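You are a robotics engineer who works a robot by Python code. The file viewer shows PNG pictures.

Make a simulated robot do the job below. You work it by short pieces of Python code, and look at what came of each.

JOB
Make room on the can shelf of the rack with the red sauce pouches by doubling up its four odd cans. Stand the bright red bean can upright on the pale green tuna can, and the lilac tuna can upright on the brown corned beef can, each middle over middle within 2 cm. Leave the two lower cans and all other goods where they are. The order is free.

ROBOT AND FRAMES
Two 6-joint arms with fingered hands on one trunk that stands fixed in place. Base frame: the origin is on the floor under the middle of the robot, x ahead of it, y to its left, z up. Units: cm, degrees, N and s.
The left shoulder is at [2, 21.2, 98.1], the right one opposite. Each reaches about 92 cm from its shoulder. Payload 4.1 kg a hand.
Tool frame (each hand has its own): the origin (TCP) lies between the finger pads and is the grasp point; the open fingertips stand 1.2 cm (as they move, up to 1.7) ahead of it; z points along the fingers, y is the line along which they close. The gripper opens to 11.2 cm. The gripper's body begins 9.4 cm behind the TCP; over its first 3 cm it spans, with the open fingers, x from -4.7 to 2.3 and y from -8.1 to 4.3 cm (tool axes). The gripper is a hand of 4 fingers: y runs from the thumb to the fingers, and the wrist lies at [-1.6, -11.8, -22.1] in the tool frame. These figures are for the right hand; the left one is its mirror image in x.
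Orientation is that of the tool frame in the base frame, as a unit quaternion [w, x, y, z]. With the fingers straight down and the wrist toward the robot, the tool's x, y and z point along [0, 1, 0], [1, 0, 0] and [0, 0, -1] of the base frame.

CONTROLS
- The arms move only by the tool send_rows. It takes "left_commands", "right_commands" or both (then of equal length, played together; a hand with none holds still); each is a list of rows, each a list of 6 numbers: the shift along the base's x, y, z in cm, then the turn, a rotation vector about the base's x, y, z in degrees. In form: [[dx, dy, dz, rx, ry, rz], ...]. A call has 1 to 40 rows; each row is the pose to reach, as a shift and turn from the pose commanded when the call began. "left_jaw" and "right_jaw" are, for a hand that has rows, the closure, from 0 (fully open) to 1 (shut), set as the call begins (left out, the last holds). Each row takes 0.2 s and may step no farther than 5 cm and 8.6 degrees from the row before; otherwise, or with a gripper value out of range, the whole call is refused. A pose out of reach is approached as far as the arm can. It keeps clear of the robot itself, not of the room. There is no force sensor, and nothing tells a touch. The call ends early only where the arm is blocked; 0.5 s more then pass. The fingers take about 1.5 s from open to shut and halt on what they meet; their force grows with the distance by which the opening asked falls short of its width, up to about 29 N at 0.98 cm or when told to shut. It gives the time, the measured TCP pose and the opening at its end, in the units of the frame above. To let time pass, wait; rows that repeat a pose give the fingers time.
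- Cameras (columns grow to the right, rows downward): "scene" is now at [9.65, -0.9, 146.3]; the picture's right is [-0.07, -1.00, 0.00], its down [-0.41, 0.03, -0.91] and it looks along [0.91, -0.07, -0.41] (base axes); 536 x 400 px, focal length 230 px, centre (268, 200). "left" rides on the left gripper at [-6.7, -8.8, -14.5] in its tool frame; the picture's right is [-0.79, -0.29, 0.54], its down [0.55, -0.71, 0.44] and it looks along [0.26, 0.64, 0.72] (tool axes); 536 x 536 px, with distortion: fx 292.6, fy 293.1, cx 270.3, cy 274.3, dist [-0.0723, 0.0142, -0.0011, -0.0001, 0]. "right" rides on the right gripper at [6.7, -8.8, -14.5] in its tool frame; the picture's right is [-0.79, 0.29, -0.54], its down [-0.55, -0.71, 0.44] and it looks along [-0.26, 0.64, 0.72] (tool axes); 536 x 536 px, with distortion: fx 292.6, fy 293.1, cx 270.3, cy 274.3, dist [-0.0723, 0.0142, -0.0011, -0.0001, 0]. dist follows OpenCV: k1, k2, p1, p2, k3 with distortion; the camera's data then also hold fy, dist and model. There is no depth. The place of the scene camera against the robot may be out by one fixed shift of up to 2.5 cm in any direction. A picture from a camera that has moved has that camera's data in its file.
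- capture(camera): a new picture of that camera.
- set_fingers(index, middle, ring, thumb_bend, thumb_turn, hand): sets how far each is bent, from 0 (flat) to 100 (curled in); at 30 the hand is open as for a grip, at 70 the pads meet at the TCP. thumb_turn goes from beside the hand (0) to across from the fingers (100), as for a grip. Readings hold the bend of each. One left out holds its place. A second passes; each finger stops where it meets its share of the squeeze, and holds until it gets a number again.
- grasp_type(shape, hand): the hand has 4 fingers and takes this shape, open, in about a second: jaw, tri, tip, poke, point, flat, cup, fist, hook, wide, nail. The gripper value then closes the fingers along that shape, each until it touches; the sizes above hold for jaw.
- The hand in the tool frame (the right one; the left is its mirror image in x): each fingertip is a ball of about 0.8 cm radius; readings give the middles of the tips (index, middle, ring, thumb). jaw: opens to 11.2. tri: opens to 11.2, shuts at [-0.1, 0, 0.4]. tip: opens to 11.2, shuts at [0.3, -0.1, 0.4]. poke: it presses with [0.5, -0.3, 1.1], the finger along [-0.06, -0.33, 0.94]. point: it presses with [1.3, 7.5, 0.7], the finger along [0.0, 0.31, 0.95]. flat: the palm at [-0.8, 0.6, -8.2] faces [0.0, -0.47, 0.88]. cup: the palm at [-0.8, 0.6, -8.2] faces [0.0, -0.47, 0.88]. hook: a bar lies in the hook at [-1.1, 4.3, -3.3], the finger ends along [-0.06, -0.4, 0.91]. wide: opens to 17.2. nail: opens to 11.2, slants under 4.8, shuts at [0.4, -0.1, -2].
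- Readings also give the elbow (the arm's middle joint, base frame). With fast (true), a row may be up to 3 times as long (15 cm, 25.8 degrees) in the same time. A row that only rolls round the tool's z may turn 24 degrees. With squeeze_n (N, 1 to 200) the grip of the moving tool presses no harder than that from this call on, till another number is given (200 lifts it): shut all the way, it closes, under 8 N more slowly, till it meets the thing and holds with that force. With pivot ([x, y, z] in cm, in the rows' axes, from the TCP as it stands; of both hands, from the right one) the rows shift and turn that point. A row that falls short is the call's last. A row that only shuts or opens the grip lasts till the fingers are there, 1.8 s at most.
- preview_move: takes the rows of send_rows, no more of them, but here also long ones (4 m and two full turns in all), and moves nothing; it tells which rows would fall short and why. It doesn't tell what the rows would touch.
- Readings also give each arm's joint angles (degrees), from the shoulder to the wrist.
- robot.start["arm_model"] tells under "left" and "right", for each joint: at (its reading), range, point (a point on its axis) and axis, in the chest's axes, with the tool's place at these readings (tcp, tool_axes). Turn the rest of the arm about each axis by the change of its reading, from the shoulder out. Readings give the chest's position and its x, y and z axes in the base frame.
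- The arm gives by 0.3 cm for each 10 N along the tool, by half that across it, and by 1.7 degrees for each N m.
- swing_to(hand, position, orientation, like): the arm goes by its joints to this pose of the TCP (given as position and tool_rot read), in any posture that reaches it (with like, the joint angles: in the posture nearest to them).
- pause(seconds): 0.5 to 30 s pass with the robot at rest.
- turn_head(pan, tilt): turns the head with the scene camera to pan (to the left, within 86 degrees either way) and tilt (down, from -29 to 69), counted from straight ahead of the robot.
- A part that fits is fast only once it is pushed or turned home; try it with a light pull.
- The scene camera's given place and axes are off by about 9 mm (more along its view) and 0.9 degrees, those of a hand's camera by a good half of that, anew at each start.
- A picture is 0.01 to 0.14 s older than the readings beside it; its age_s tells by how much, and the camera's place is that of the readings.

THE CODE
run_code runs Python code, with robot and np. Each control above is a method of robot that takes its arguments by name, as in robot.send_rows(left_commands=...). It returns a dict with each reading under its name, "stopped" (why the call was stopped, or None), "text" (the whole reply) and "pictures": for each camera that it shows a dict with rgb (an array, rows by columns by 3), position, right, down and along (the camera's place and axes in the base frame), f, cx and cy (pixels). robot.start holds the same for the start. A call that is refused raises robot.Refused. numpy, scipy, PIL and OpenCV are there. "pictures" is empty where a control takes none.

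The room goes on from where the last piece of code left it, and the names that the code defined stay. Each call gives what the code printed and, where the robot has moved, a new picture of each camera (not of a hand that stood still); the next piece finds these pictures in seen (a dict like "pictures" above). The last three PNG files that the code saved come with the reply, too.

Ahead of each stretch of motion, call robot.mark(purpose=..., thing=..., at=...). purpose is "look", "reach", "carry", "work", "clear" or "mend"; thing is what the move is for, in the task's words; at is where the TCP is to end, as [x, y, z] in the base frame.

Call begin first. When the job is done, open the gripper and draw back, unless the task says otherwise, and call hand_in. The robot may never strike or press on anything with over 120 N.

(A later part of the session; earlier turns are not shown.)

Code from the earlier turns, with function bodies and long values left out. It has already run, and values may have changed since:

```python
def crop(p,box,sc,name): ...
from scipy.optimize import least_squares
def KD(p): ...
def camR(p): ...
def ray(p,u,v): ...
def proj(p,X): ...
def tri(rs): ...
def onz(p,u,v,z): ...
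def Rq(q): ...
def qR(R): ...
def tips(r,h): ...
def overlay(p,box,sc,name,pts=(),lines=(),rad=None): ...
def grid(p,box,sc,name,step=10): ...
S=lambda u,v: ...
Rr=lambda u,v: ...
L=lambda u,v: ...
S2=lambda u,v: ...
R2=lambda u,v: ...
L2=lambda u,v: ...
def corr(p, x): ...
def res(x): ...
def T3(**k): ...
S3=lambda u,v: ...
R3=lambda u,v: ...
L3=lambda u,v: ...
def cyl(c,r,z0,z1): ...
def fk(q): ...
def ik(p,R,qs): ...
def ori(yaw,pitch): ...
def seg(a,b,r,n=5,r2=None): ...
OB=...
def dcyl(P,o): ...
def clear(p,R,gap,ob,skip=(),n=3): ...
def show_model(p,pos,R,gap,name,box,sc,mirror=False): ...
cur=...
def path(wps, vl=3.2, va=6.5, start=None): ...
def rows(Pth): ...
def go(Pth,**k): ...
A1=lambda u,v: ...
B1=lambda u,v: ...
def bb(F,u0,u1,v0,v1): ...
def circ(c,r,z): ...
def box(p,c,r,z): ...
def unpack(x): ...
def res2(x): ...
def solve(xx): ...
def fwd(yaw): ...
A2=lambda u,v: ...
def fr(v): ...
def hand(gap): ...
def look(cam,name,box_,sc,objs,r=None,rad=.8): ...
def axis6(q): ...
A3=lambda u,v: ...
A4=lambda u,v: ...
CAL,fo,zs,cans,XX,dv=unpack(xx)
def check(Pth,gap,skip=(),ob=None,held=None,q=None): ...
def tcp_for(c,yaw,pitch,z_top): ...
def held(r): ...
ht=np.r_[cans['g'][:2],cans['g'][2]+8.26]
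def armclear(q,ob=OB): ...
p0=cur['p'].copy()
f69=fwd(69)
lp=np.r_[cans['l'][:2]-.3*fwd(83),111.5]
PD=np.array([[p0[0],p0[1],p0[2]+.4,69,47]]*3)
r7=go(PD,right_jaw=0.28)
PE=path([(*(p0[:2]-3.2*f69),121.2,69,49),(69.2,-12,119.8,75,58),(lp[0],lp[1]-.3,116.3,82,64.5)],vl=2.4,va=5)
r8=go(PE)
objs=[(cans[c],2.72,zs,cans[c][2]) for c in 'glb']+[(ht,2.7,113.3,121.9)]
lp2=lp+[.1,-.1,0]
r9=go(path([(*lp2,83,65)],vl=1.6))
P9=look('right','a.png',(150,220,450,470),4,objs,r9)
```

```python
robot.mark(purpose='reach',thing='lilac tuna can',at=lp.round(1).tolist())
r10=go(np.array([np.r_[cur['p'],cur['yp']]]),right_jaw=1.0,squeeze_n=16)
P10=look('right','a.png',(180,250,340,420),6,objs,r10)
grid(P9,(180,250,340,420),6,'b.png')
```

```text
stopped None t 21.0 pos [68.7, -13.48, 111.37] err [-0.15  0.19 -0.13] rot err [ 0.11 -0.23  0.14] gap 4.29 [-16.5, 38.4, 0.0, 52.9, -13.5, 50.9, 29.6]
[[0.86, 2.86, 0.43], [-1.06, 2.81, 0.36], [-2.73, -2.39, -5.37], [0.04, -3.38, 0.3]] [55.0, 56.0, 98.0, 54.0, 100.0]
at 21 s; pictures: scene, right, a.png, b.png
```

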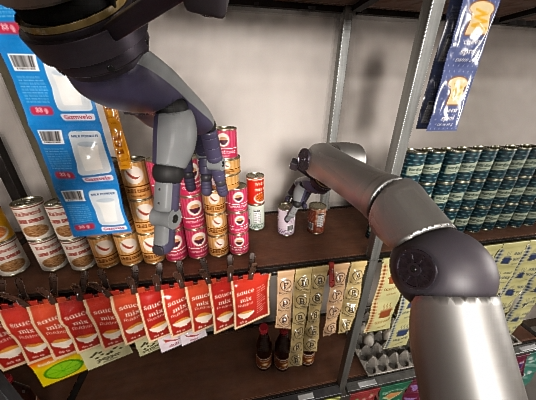

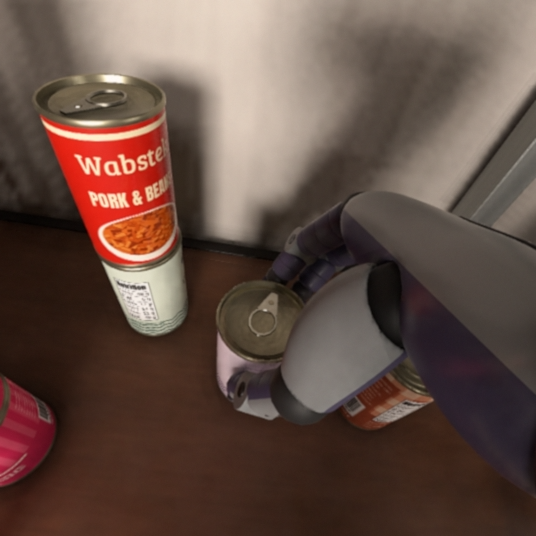

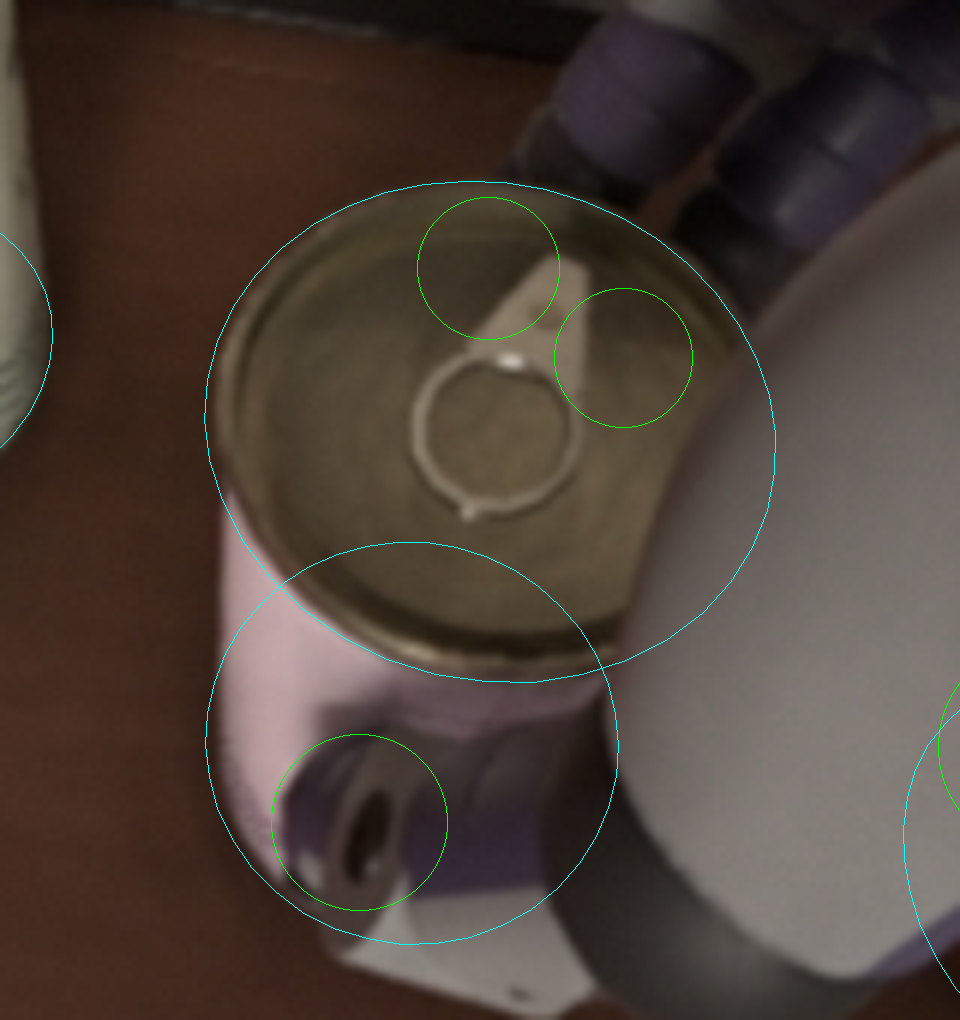

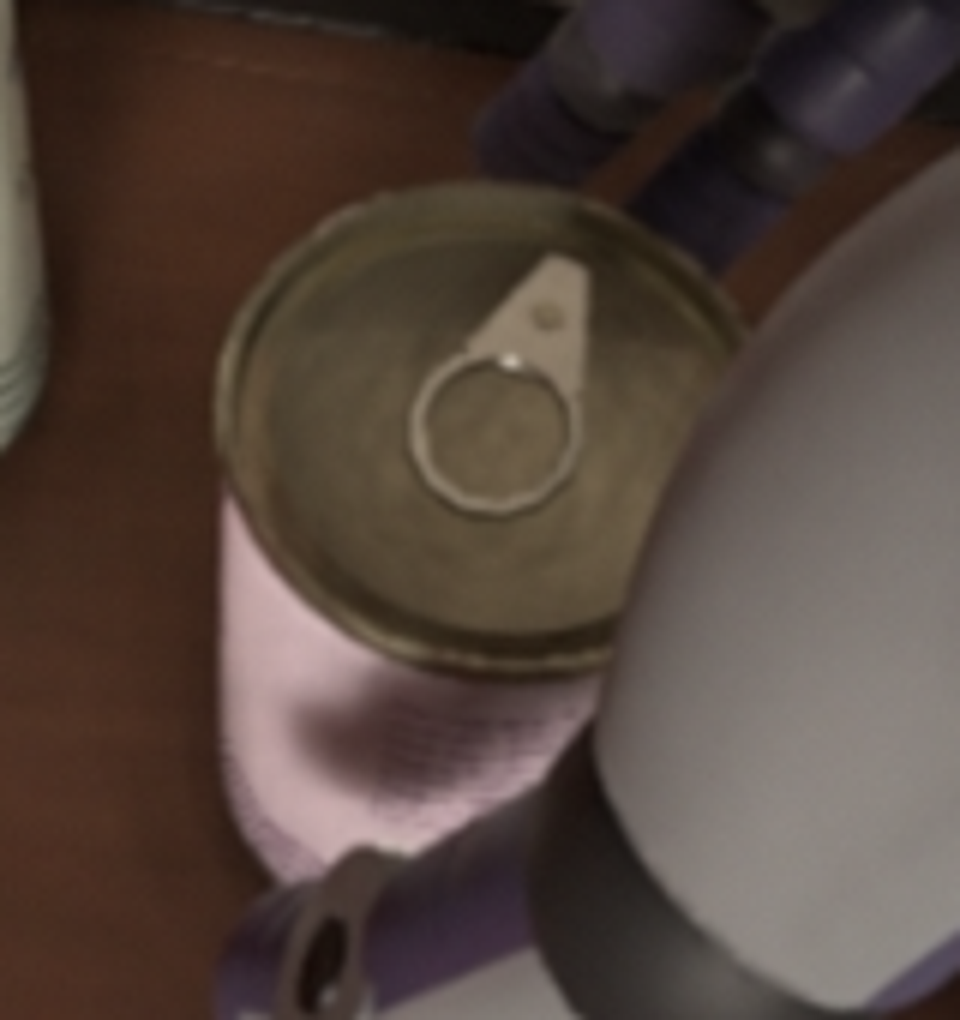

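```python
Rh=Rq(r10['right_tool_rot']); top_t=Rh.inv().apply(np.r_[cans['l'][:2],113.25]-r10['right_position']); print(top_t)
bq=np.r_[(cans['b'][:3]-ori(40,65).apply(top_t))[:2]+[.12,-.15],121.2]; print(bq)
robot.mark(purpose='carry',thing='lilac tuna can',at=[round(bq[0],1),round(bq[1],1),120.1])
PG=path([(lp[0]-.4,lp[1],115.5,78,65),(67.3,-14.2,120.4,58,65),(67.7,-18,121.7,46,65),(*bq,40,65)],vl=2.5,va=5.5)
pv=robot.preview_move(right_commands=rows(PG))['text']; print(pv)
assert 'every row is in reach' in pv
r11=go(PG)
hl=held(r11); print(hl)
objs=[(cans[c],2.72,zs,cans[c][2]) for c in 'gb']+[(ht,2.7,113.3,121.9),(hl,2.7,hl[2]-8.5,hl[2])]
P11=look('right','a.png',(160,250,360,500),5,objs)
P11s=look('scene','b.png',(260,150,360,250),10,objs)
P11l=look('left','c.png',(260,50,400,190),7,objs)
```

```text
[ 0.99256245  0.06684413 -1.61069662]
[ 68.85928232 -22.86433243 121.2       ]
every row is in reach
right fingertips at the last pose, as now bent (base frame): [[71.5, -24.3, 121.1], [70.0, -25.4, 120.3], [63.7, -24.0, 124.9], [66.7, -20.0, 120.9]]
stopped None t 23.9 pos [68.74, -22.83, 121.37] err [-0.12  0.03  0.17] rot err [ 0.04 -0.04 -0.12] gap 4.23 [-21.4, 42.5, 0.0, 32.6, -44.8, 74.9, 72.3]
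[[0.86, 2.86, 0.43], [-1.06, 2.81, 0.36], [-2.69, -2.39, -6.29], [0.04, -3.38, 0.3]] [55.0, 56.0, 100.0, 54.0, 100.0]
[ 68.94936381 -22.74219457 123.24948104]
at 24 s; pictures: scene, right, a.png, b.png, c.png
```

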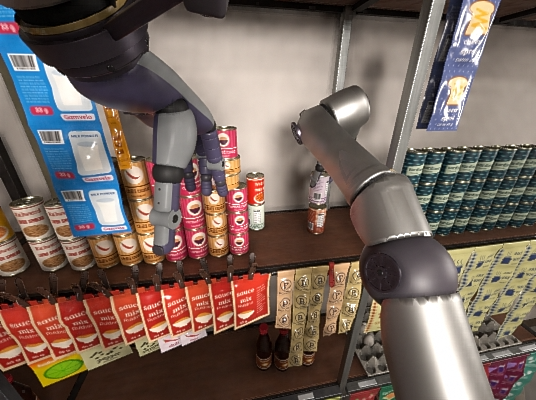

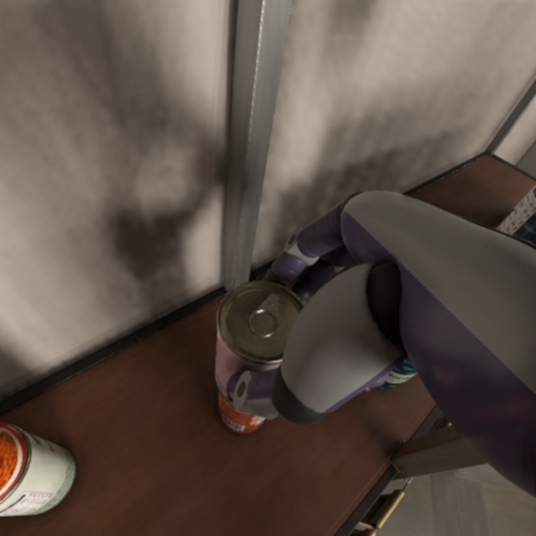

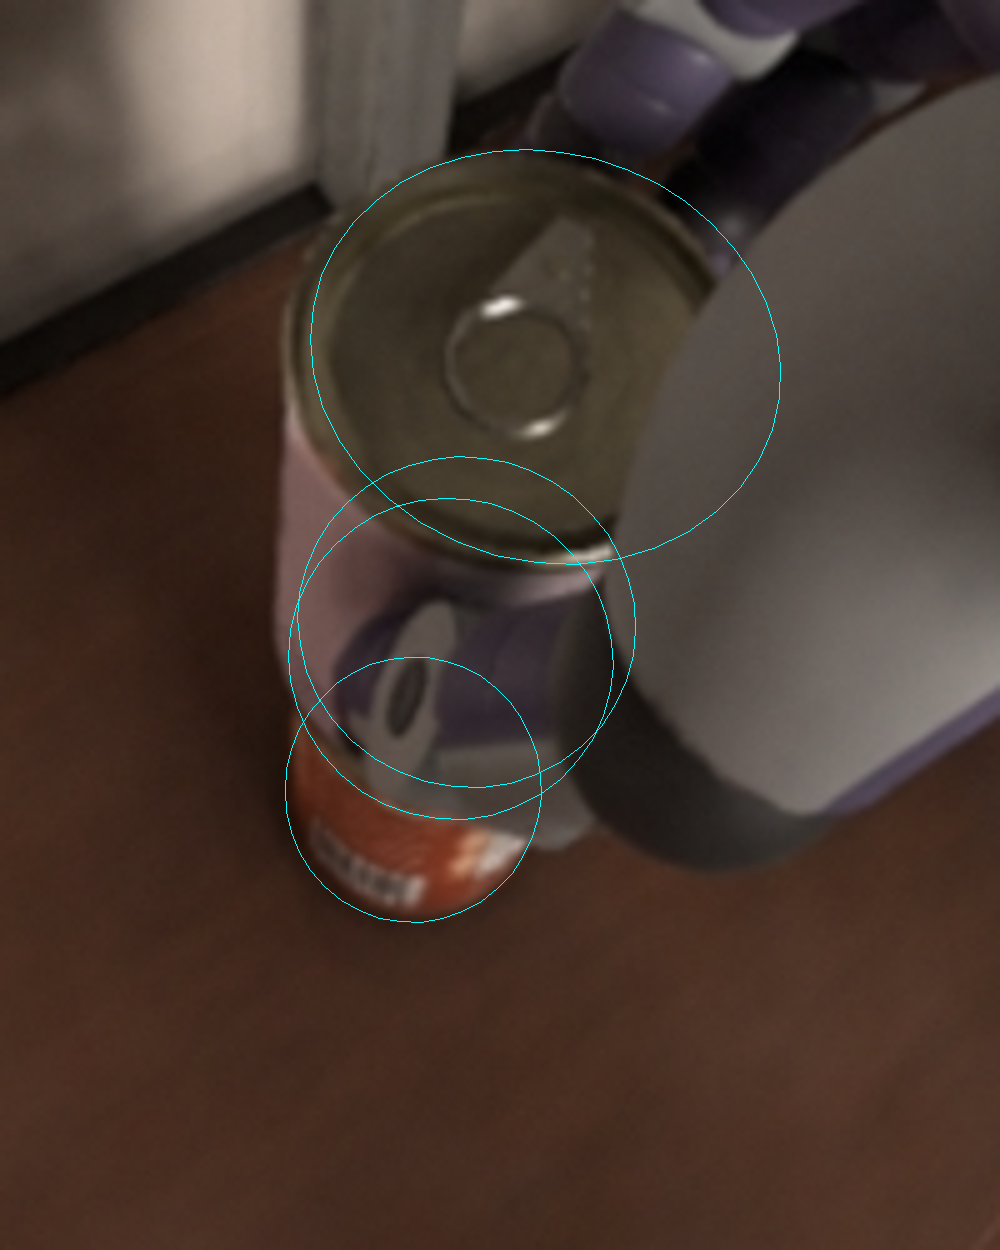

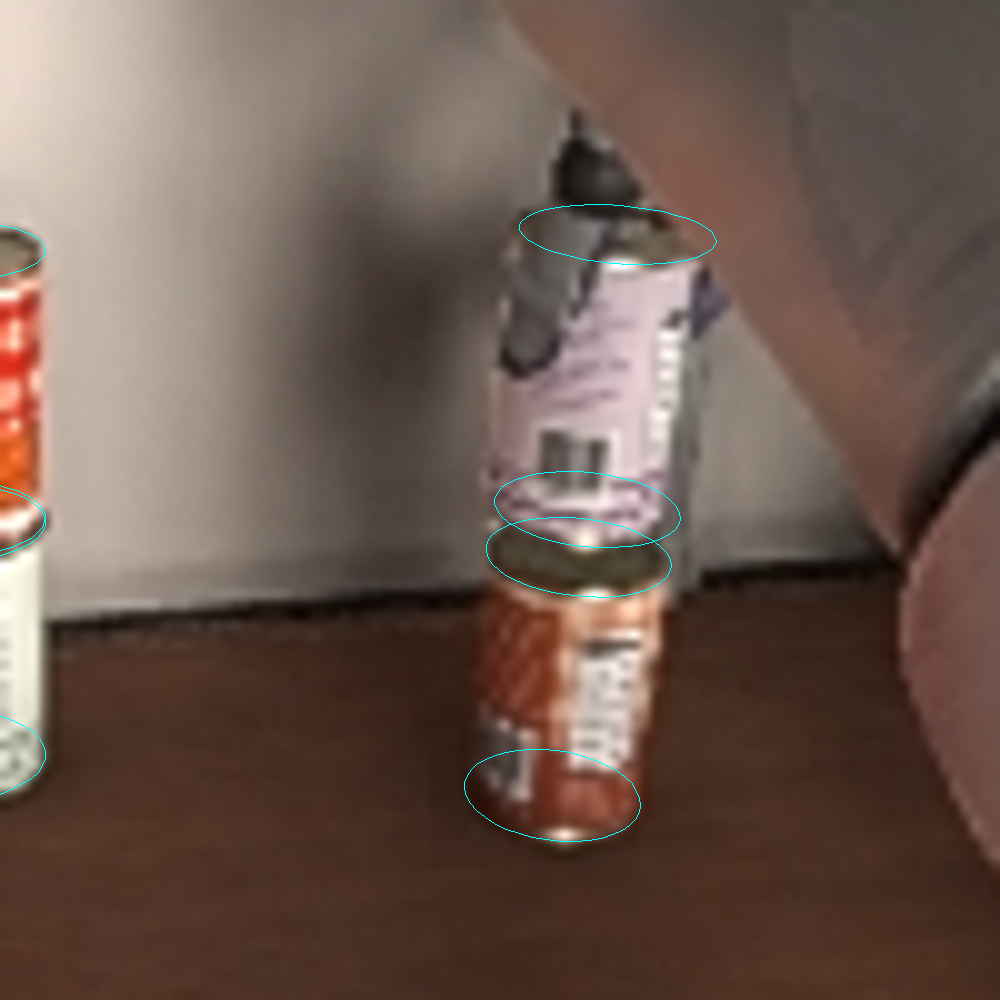

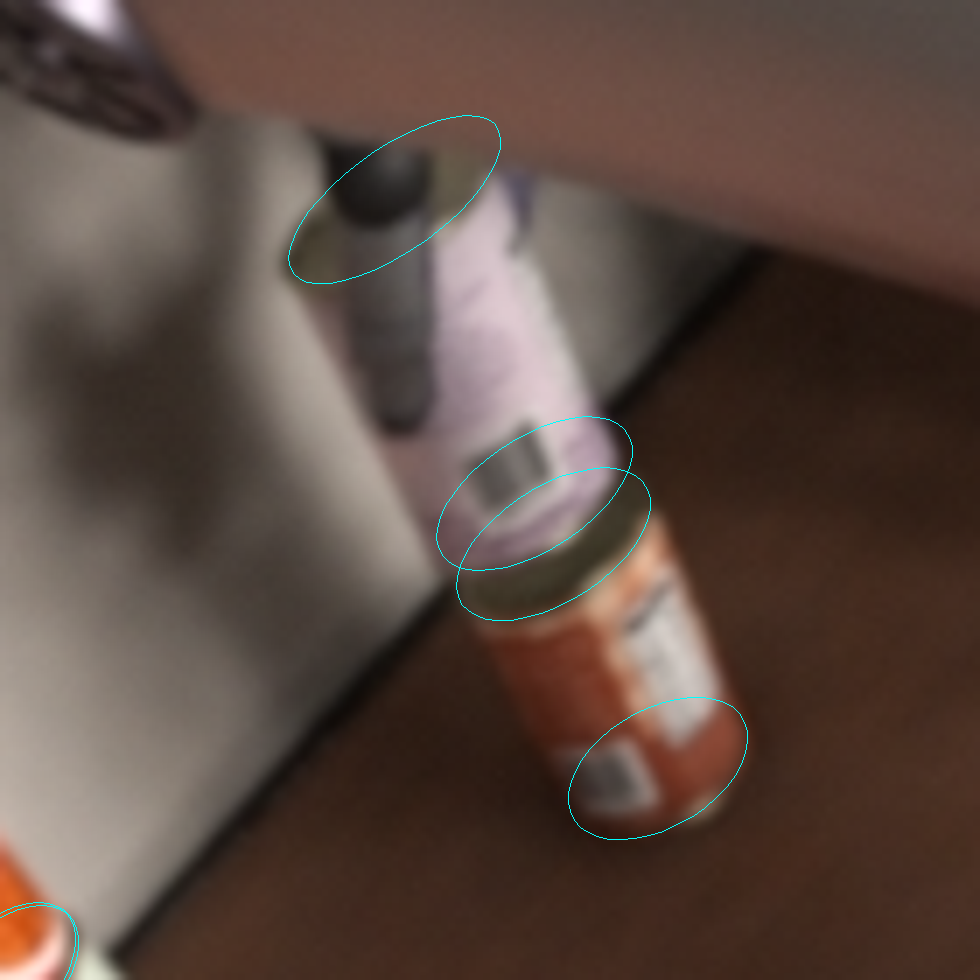

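```python
c11=corr(P11,CAL['right'])
b0=np.array([160+281/5,np.nan,250+157/5,250+574/5])
so=least_squares(lambda v:np.r_[np.nan_to_num(box(c11,v,v[3],v[2])-b0),(v[2]-123.25)/.1,(v[3]-2.7)/.05],np.r_[hl,2.7]); print(so.x.round(2),so.fun.round(1))
d=np.clip(cans['b'][:2]-so.x[:2],-.3,.3)*.7; print(d)
tp=cur['p']+[d[0],d[1],-1.5]
robot.mark(purpose='carry',thing='lilac tuna can',at=tp.round(1).tolist())
r12=go(path([(*tp,40,65)],vl=.6))
P12=robot.capture(camera='right')['pictures']['right']; grid(P12,(160,250,360,500),4,'a.png')
grid(robot.capture(camera='scene')['pictures']['scene'],(280,160,360,245),11,'b.png')
grid(robot.capture(camera='left')['pictures']['left'],(280,60,390,180),8,'c.png')
```

```text
[ 69.01 -22.41 123.24   2.69] [ 0.   0.  -0.1  0.1 -0.1 -0.1]
[-0.04184146 -0.1525799 ]
stopped None t 25.2 pos [68.87, -22.8, 120.04] err [0.05 0.22 0.34] rot err [-0.02 -0.21 -0.12] gap 4.23 [-20.7, 38.1, 0.0, 44.9, -46.5, 68.8, 77.7]
[[0.94, 2.75, 0.49], [-1.06, 2.81, 0.36], [-2.69, -2.39, -6.29], [0.06, -3.39, 0.27]] [55.0, 56.0, 100.0, 54.0, 100.0]
at 25 s; pictures: scene, right, a.png, b.png, c.png
```

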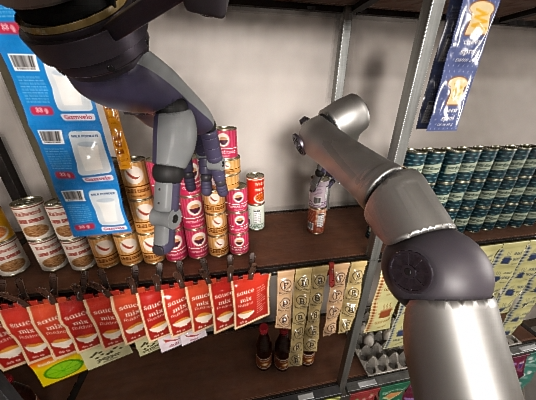

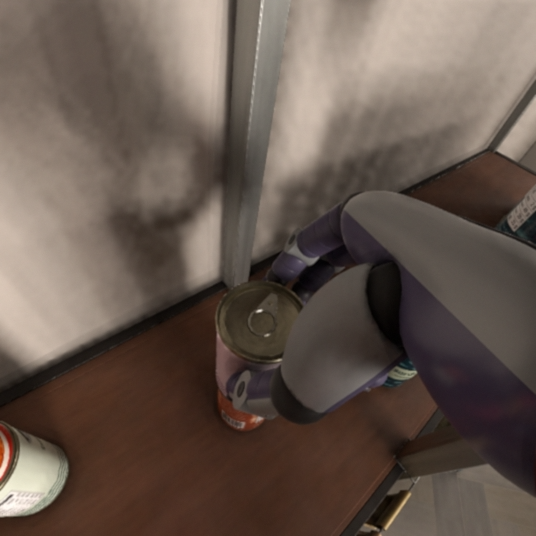

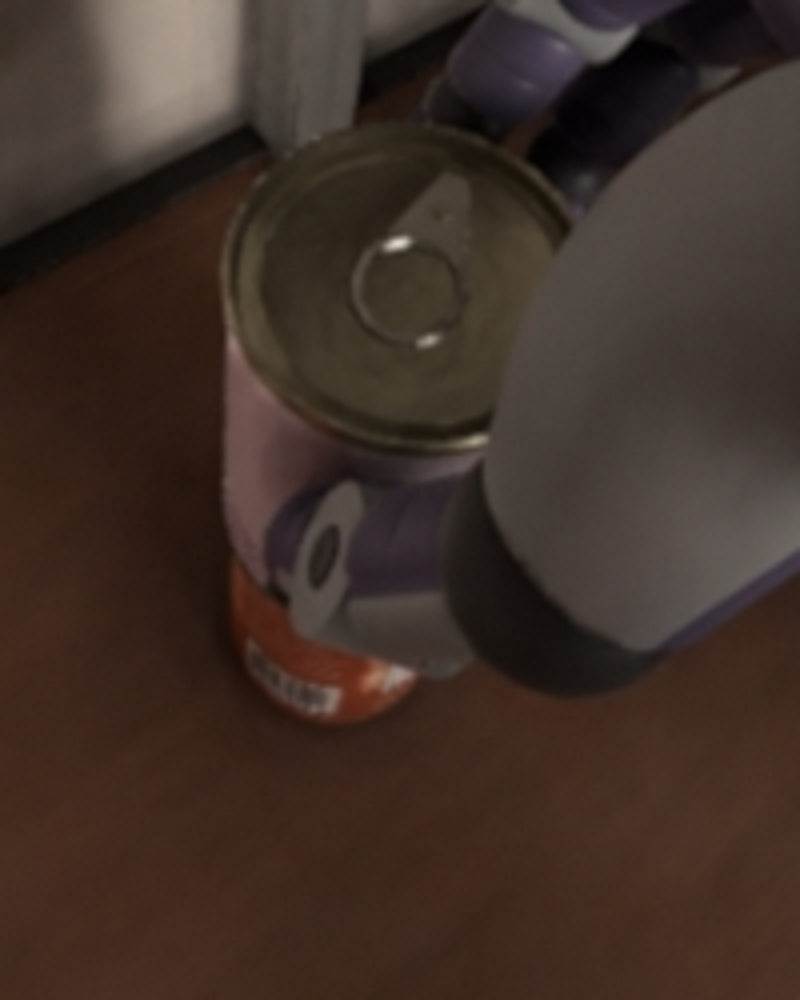

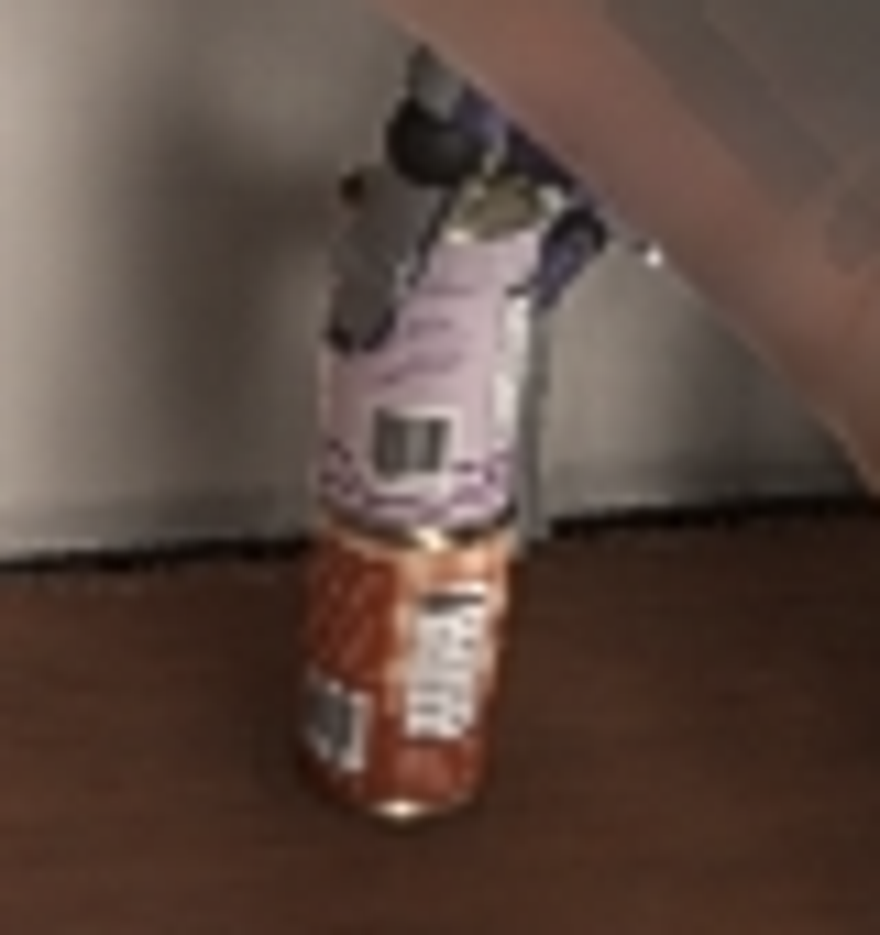

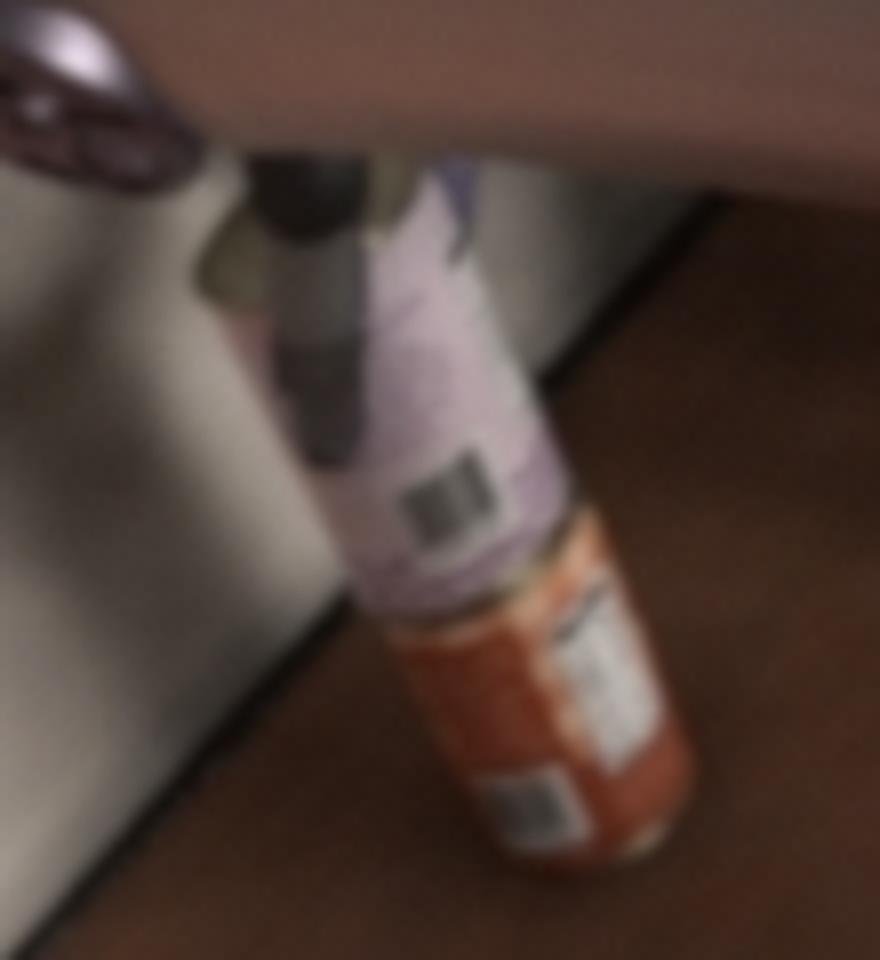

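```python
OB['l']=(cans['b'][:2].copy(),2.72,113.2,122.0)
p0=cur['p'].copy()
st=np.r_[p0+[0,0,.25],40,65]
PH=path([(66.8,-24.2,122.3,39,63),(62.5,-24,124.5,36,60),(54,-20.5,125.5,38,59),(45,-19,126,45,60)],start=st,vl=2.6)
q=check(PH,8.6)
```

```text
[ 68.4 -23.5 120.6  39.8  64.5] [-20.  37.  46. -46.  69.  78.] 0.0 [(1.2, 'ring', 'l'), (1.2, 'thumb', 'l')] arm (4.9, 'postF') 
[ 67.3 -24.1 121.8  39.3  63.5] [-21.  34.  49. -46.  68.  79.] 0.0 [(1.7, 'fing', 'l'), (1.7, 'thumb', 'l')] arm (4.4, 'postF') 
[ 65.5 -24.2 123.2  37.9  61.9] [-22.  29.  55. -48.  67.  83.] 0.0 [(1.5, 'fing', 'l'), (1.5, 'palm', 'postR')] arm (5.2, 'postF') 
[ 63.3 -24.1 124.3  36.2  60.3] [-23.  24.  63. -50.  66.  89.] 0.0 [(0.1, 'palm', 'postR'), (1.0, 'palm', 'post')] arm (6.9, 'postF') 
[ 61.1 -23.7 124.8  36.1  59.7] [-25.  20.  70. -52.  65.  93.] 0.0 [(-0.4, 'palm', 'postR'), (-0.1, 'palm', 'post')] arm (8.5, 'postF') 
[ 58.9 -22.8 125.1  36.5  59.4] [-27.  17.  76. -53.  65.  96.] 0.0 [(0.6, 'palm', 'post'), (0.8, 'palm', 'postF')] arm (10.7, 'postF') 
[ 56.8 -21.6 125.3  37.1  59.1] [-29.  13.  81. -54.  65.  99.] 0.0 [(2.1, 'palm', 'postF'), (2.3, 'ring', 'postF')] arm (13.0, 'postF') 
[ 54.5 -20.6 125.5  37.8  59. ] [-32.  10.  85. -55.  66. 101.] 0.0 [(3.1, 'fing', 'postR'), (3.3, 'fing', 'post')] arm (15.2, 'postF') 
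[ 52.3 -20.1 125.6  38.8  59. ] [-34.   7.  89. -55.  67. 103.] 0.0 [(3.9, 'fing', 'post'), (4.0, 'fing', 'postF')] arm (17.2, 'postF') 
[ 49.9 -19.6 125.8  40.4  59.2] [-36.   4.  93. -54.  67. 103.] 0.0 [(4.7, 'fing', 'postF'), (5.0, 'fing', 'post')] arm (19.1, 'postF') 
[ 47.6 -19.2 125.9  42.5  59.5] [-39.   1.  96. -54.  68. 102.] 0.0 [(5.9, 'fing', 'postF'), (6.4, 'fing', 'post')] arm (21.0, 'postF') 
[ 45.9 -19.1 126.   44.1  59.8] [-40.  -1.  98. -53.  69. 102.] 0.0 [(7.0, 'fing', 'postF'), (7.6, 'fing', 'post')] arm (22.3, 'postF') 
[ 45. -19. 126.  45.  60.] [-41.  -3.  99. -53.  69. 101.] 0.0 [(7.5, 'fing', 'postF'), (8.2, 'fing', 'post')] arm (22.9, 'postF')
at 25 s; pictures: none, as the robot has not moved
```

```python
PH=path([(67.6,-23.5,123.4,39,62),(64.6,-21.3,125.3,37,59),(57,-17.2,125.6,40,58),(45,-16.5,126,47,59)],start=st,vl=2.6)
q=check(PH,8.6)
```

```text
[ 68.6 -23.3 121.   39.8  64.2] [-21.  38.  43. -46.  70.  77.] 0.0 [(1.0, 'ring', 'l'), (1.1, 'thumb', 'l')] arm (5.0, 'post') 
[ 68.  -23.5 122.7  39.3  62.7] [-21.  37.  41. -45.  71.  76.] 0.0 [(1.5, 'thumb', 'l'), (1.7, 'fing', 'l')] arm (4.8, 'postF') 
[ 66.6 -23.  124.4  38.1  60.6] [-23.  33.  47. -47.  70.  81.] 0.0 [(1.5, 'fing', 'l'), (3.0, 'palm', 'postR')] arm (5.7, 'postF') 
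[ 64.6 -21.3 125.3  37.   59. ] [-25.  28.  56. -50.  68.  89.] 0.0 [(1.5, 'fing', 'l'), (2.9, 'palm', 'postR')] arm (8.3, 'postF') 
[ 62.5 -19.9 125.4  37.4  58.5] [-28.  24.  65. -52.  66.  94.] 0.0 [(1.9, 'fing', 'l'), (3.4, 'palm', 'postR')] arm (10.5, 'postF') 
[ 60.2 -18.4 125.5  38.4  58.2] [-30.  20.  72. -53.  66.  97.] 0.0 [(3.2, 'fing', 'l'), (4.7, 'palm', 'post')] arm (12.7, 'postF') 
[ 57.9 -17.4 125.6  39.6  58. ] [-32.  17.  78. -54.  65. 100.] 0.0 [(4.8, 'fing', 'l'), (5.8, 'palm', 'post')] arm (14.7, 'postF') 
[ 55.5 -17.  125.7  40.7  58. ] [-34.  13.  83. -54.  65. 102.] 0.0 [(6.4, 'palm', 'postF'), (6.6, 'palm', 'post')] arm (16.3, 'postF') 
[ 53.  -16.8 125.7  42.   58.1] [-36.   9.  88. -54.  65. 103.] 0.0 [(7.2, 'fing', 'post'), (7.2, 'fing', 'postR')] arm (18.0, 'postF') 
[ 50.5 -16.6 125.8  43.5  58.3] [-38.   6.  92. -54.  66. 103.] 0.0 [(7.6, 'fing', 'post'), (7.6, 'fing', 'postF')] arm (19.8, 'postF') 
[ 47.9 -16.5 125.9  45.1  58.5] [-40.   2.  96. -54.  66. 103.] 0.0 [(8.3, 'fing', 'postF'), (8.6, 'fing', 'post')] arm (21.7, 'postF') 
[ 46.  -16.5 126.   46.4  58.8] [-42.  -0.  98. -53.  67. 103.] 0.0 [(9.1, 'fing', 'postF'), (9.5, 'fing', 'post')] arm (23.1, 'postF') 
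[ 45.  -16.5 126.   47.   59. ] [-43.  -2. 100. -53.  68. 103.] 0.0 [(9.5, 'fing', 'postF'), (10.0, 'fing', 'post')] arm (23.8, 'postF')
at 25 s; pictures: none, as the robot has not moved
```

```python
robot.mark(purpose='clear',thing='lilac tuna can',at=[45,-16.5,126.2])
r13=go(np.array([np.r_[cur['p'],cur['yp']]]),right_jaw=0.22)
assert r13['right_finger_gap']>7.5 and r13['stopped'] is None
PH=path([(67.7,-23.5,123.7,39,62),(64.7,-21.4,125.9,37,59),(57,-17.2,126.1,40,58),(45,-16.5,126.2,47,59)],vl=2.6)
r14=go(PH)
objs=[(cans[c],2.72,zs,cans[c][2]) for c in 'gb']+[(cans[c],2.7,113.3,121.9) for c in 'gb']
Pf=look('right','a.png',(0,60,400,460),3,objs)
Pfs=look('scene','b.png',(180,110,360,280),6,objs)
Pfl=look('left','c.png',(120,50,420,320),4,objs)
```

```text
stopped None t 26.7 pos [68.84, -22.89, 119.93] err [0.02 0.13 0.23] rot err [-0.11 -0.12  0.1 ] gap 9.06 [-20.6, 37.9, 0.0, 45.4, -46.5, 68.6, 77.9]
[[1.09, 5.09, 0.55], [-1.04, 5.29, 0.51], [-2.69, -2.21, -4.5], [0.03, -5.33, 0.4]] [38.0, 39.0, 94.0, 37.0, 98.0]
stopped None t 30.0 pos [44.93, -16.09, 126.15] err [-0.07  0.41 -0.05] rot err [ 0.14 -0.19 -0.01] gap 9.06 [-43.8, -1.4, 0.0, 99.1, -53.0, 68.3, 103.2]
[[1.09, 5.09, 0.55], [-1.04, 5.29, 0.51], [-2.7, -2.1, -4.59], [0.03, -5.33, 0.4]] [38.0, 39.0, 94.0, 37.0, 98.0]
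at 30 s; pictures: scene, right, a.png, b.png, c.png
```

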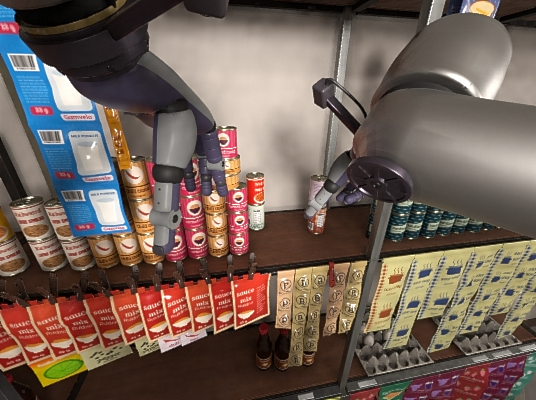

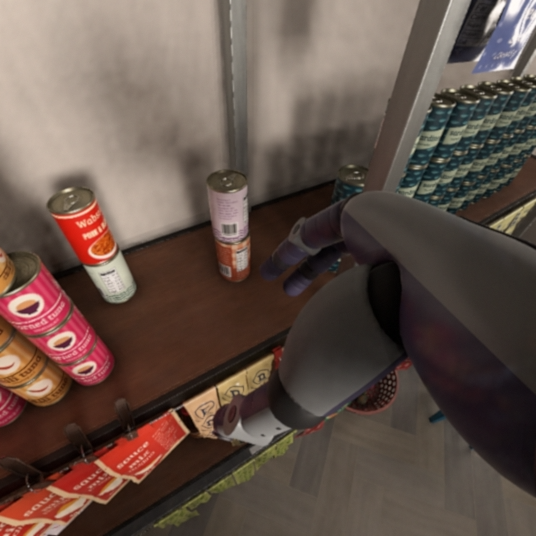

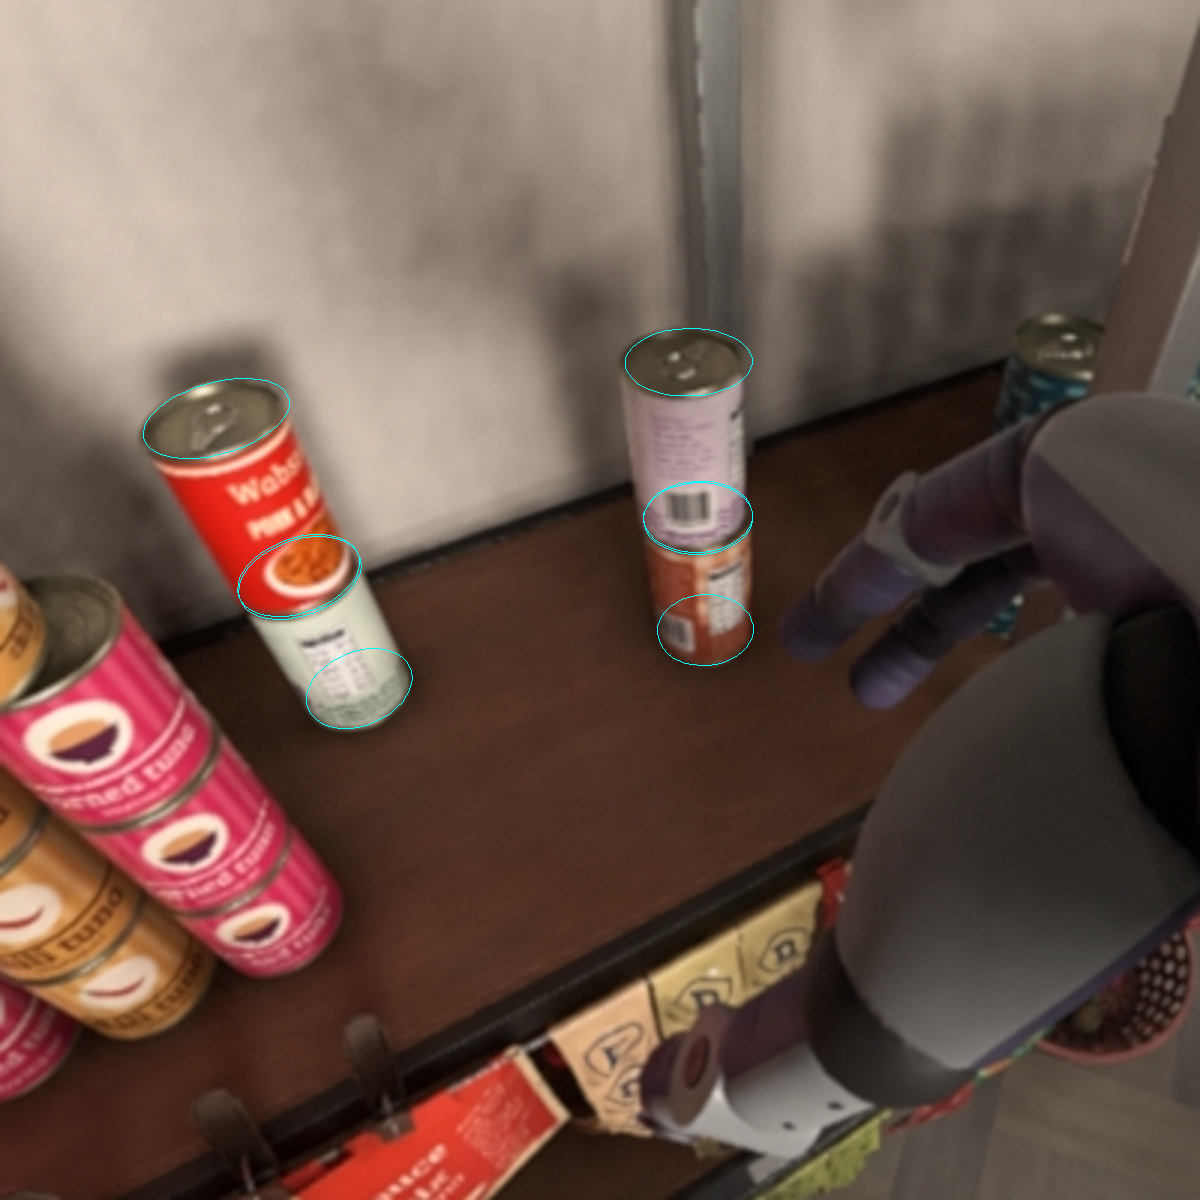

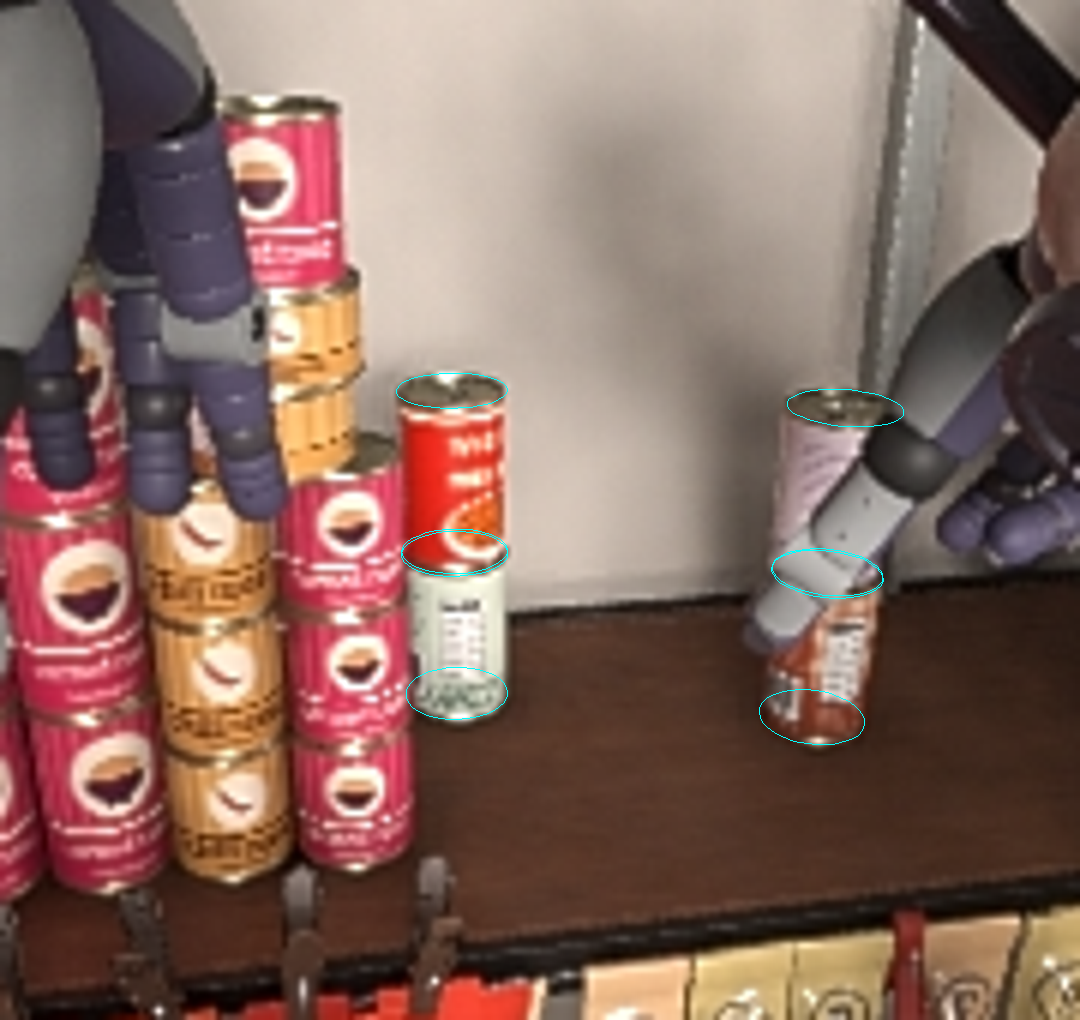

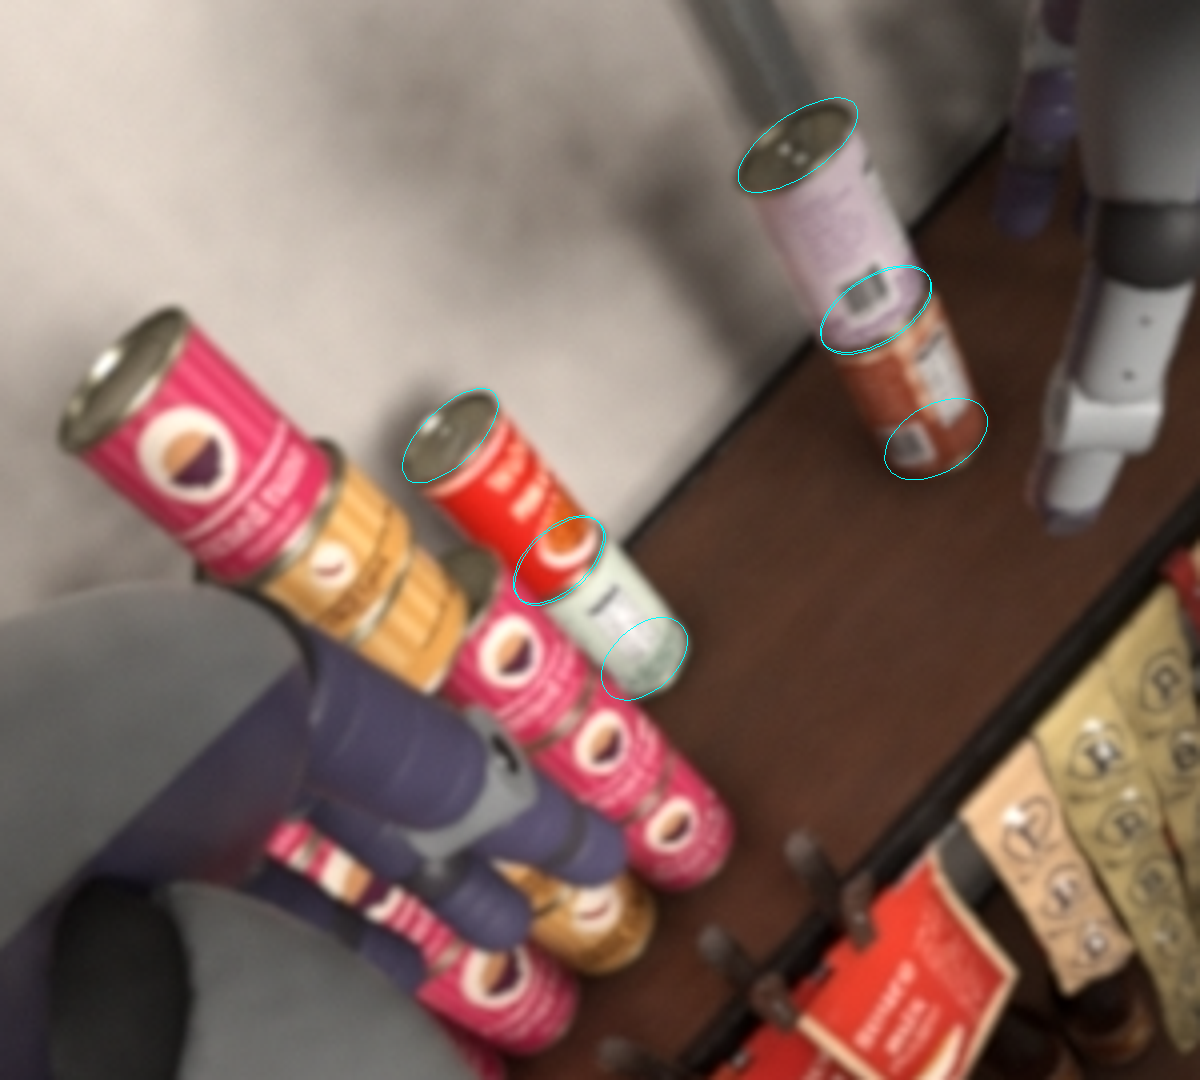

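Request:
hand_in()

```text
Handed in.
```

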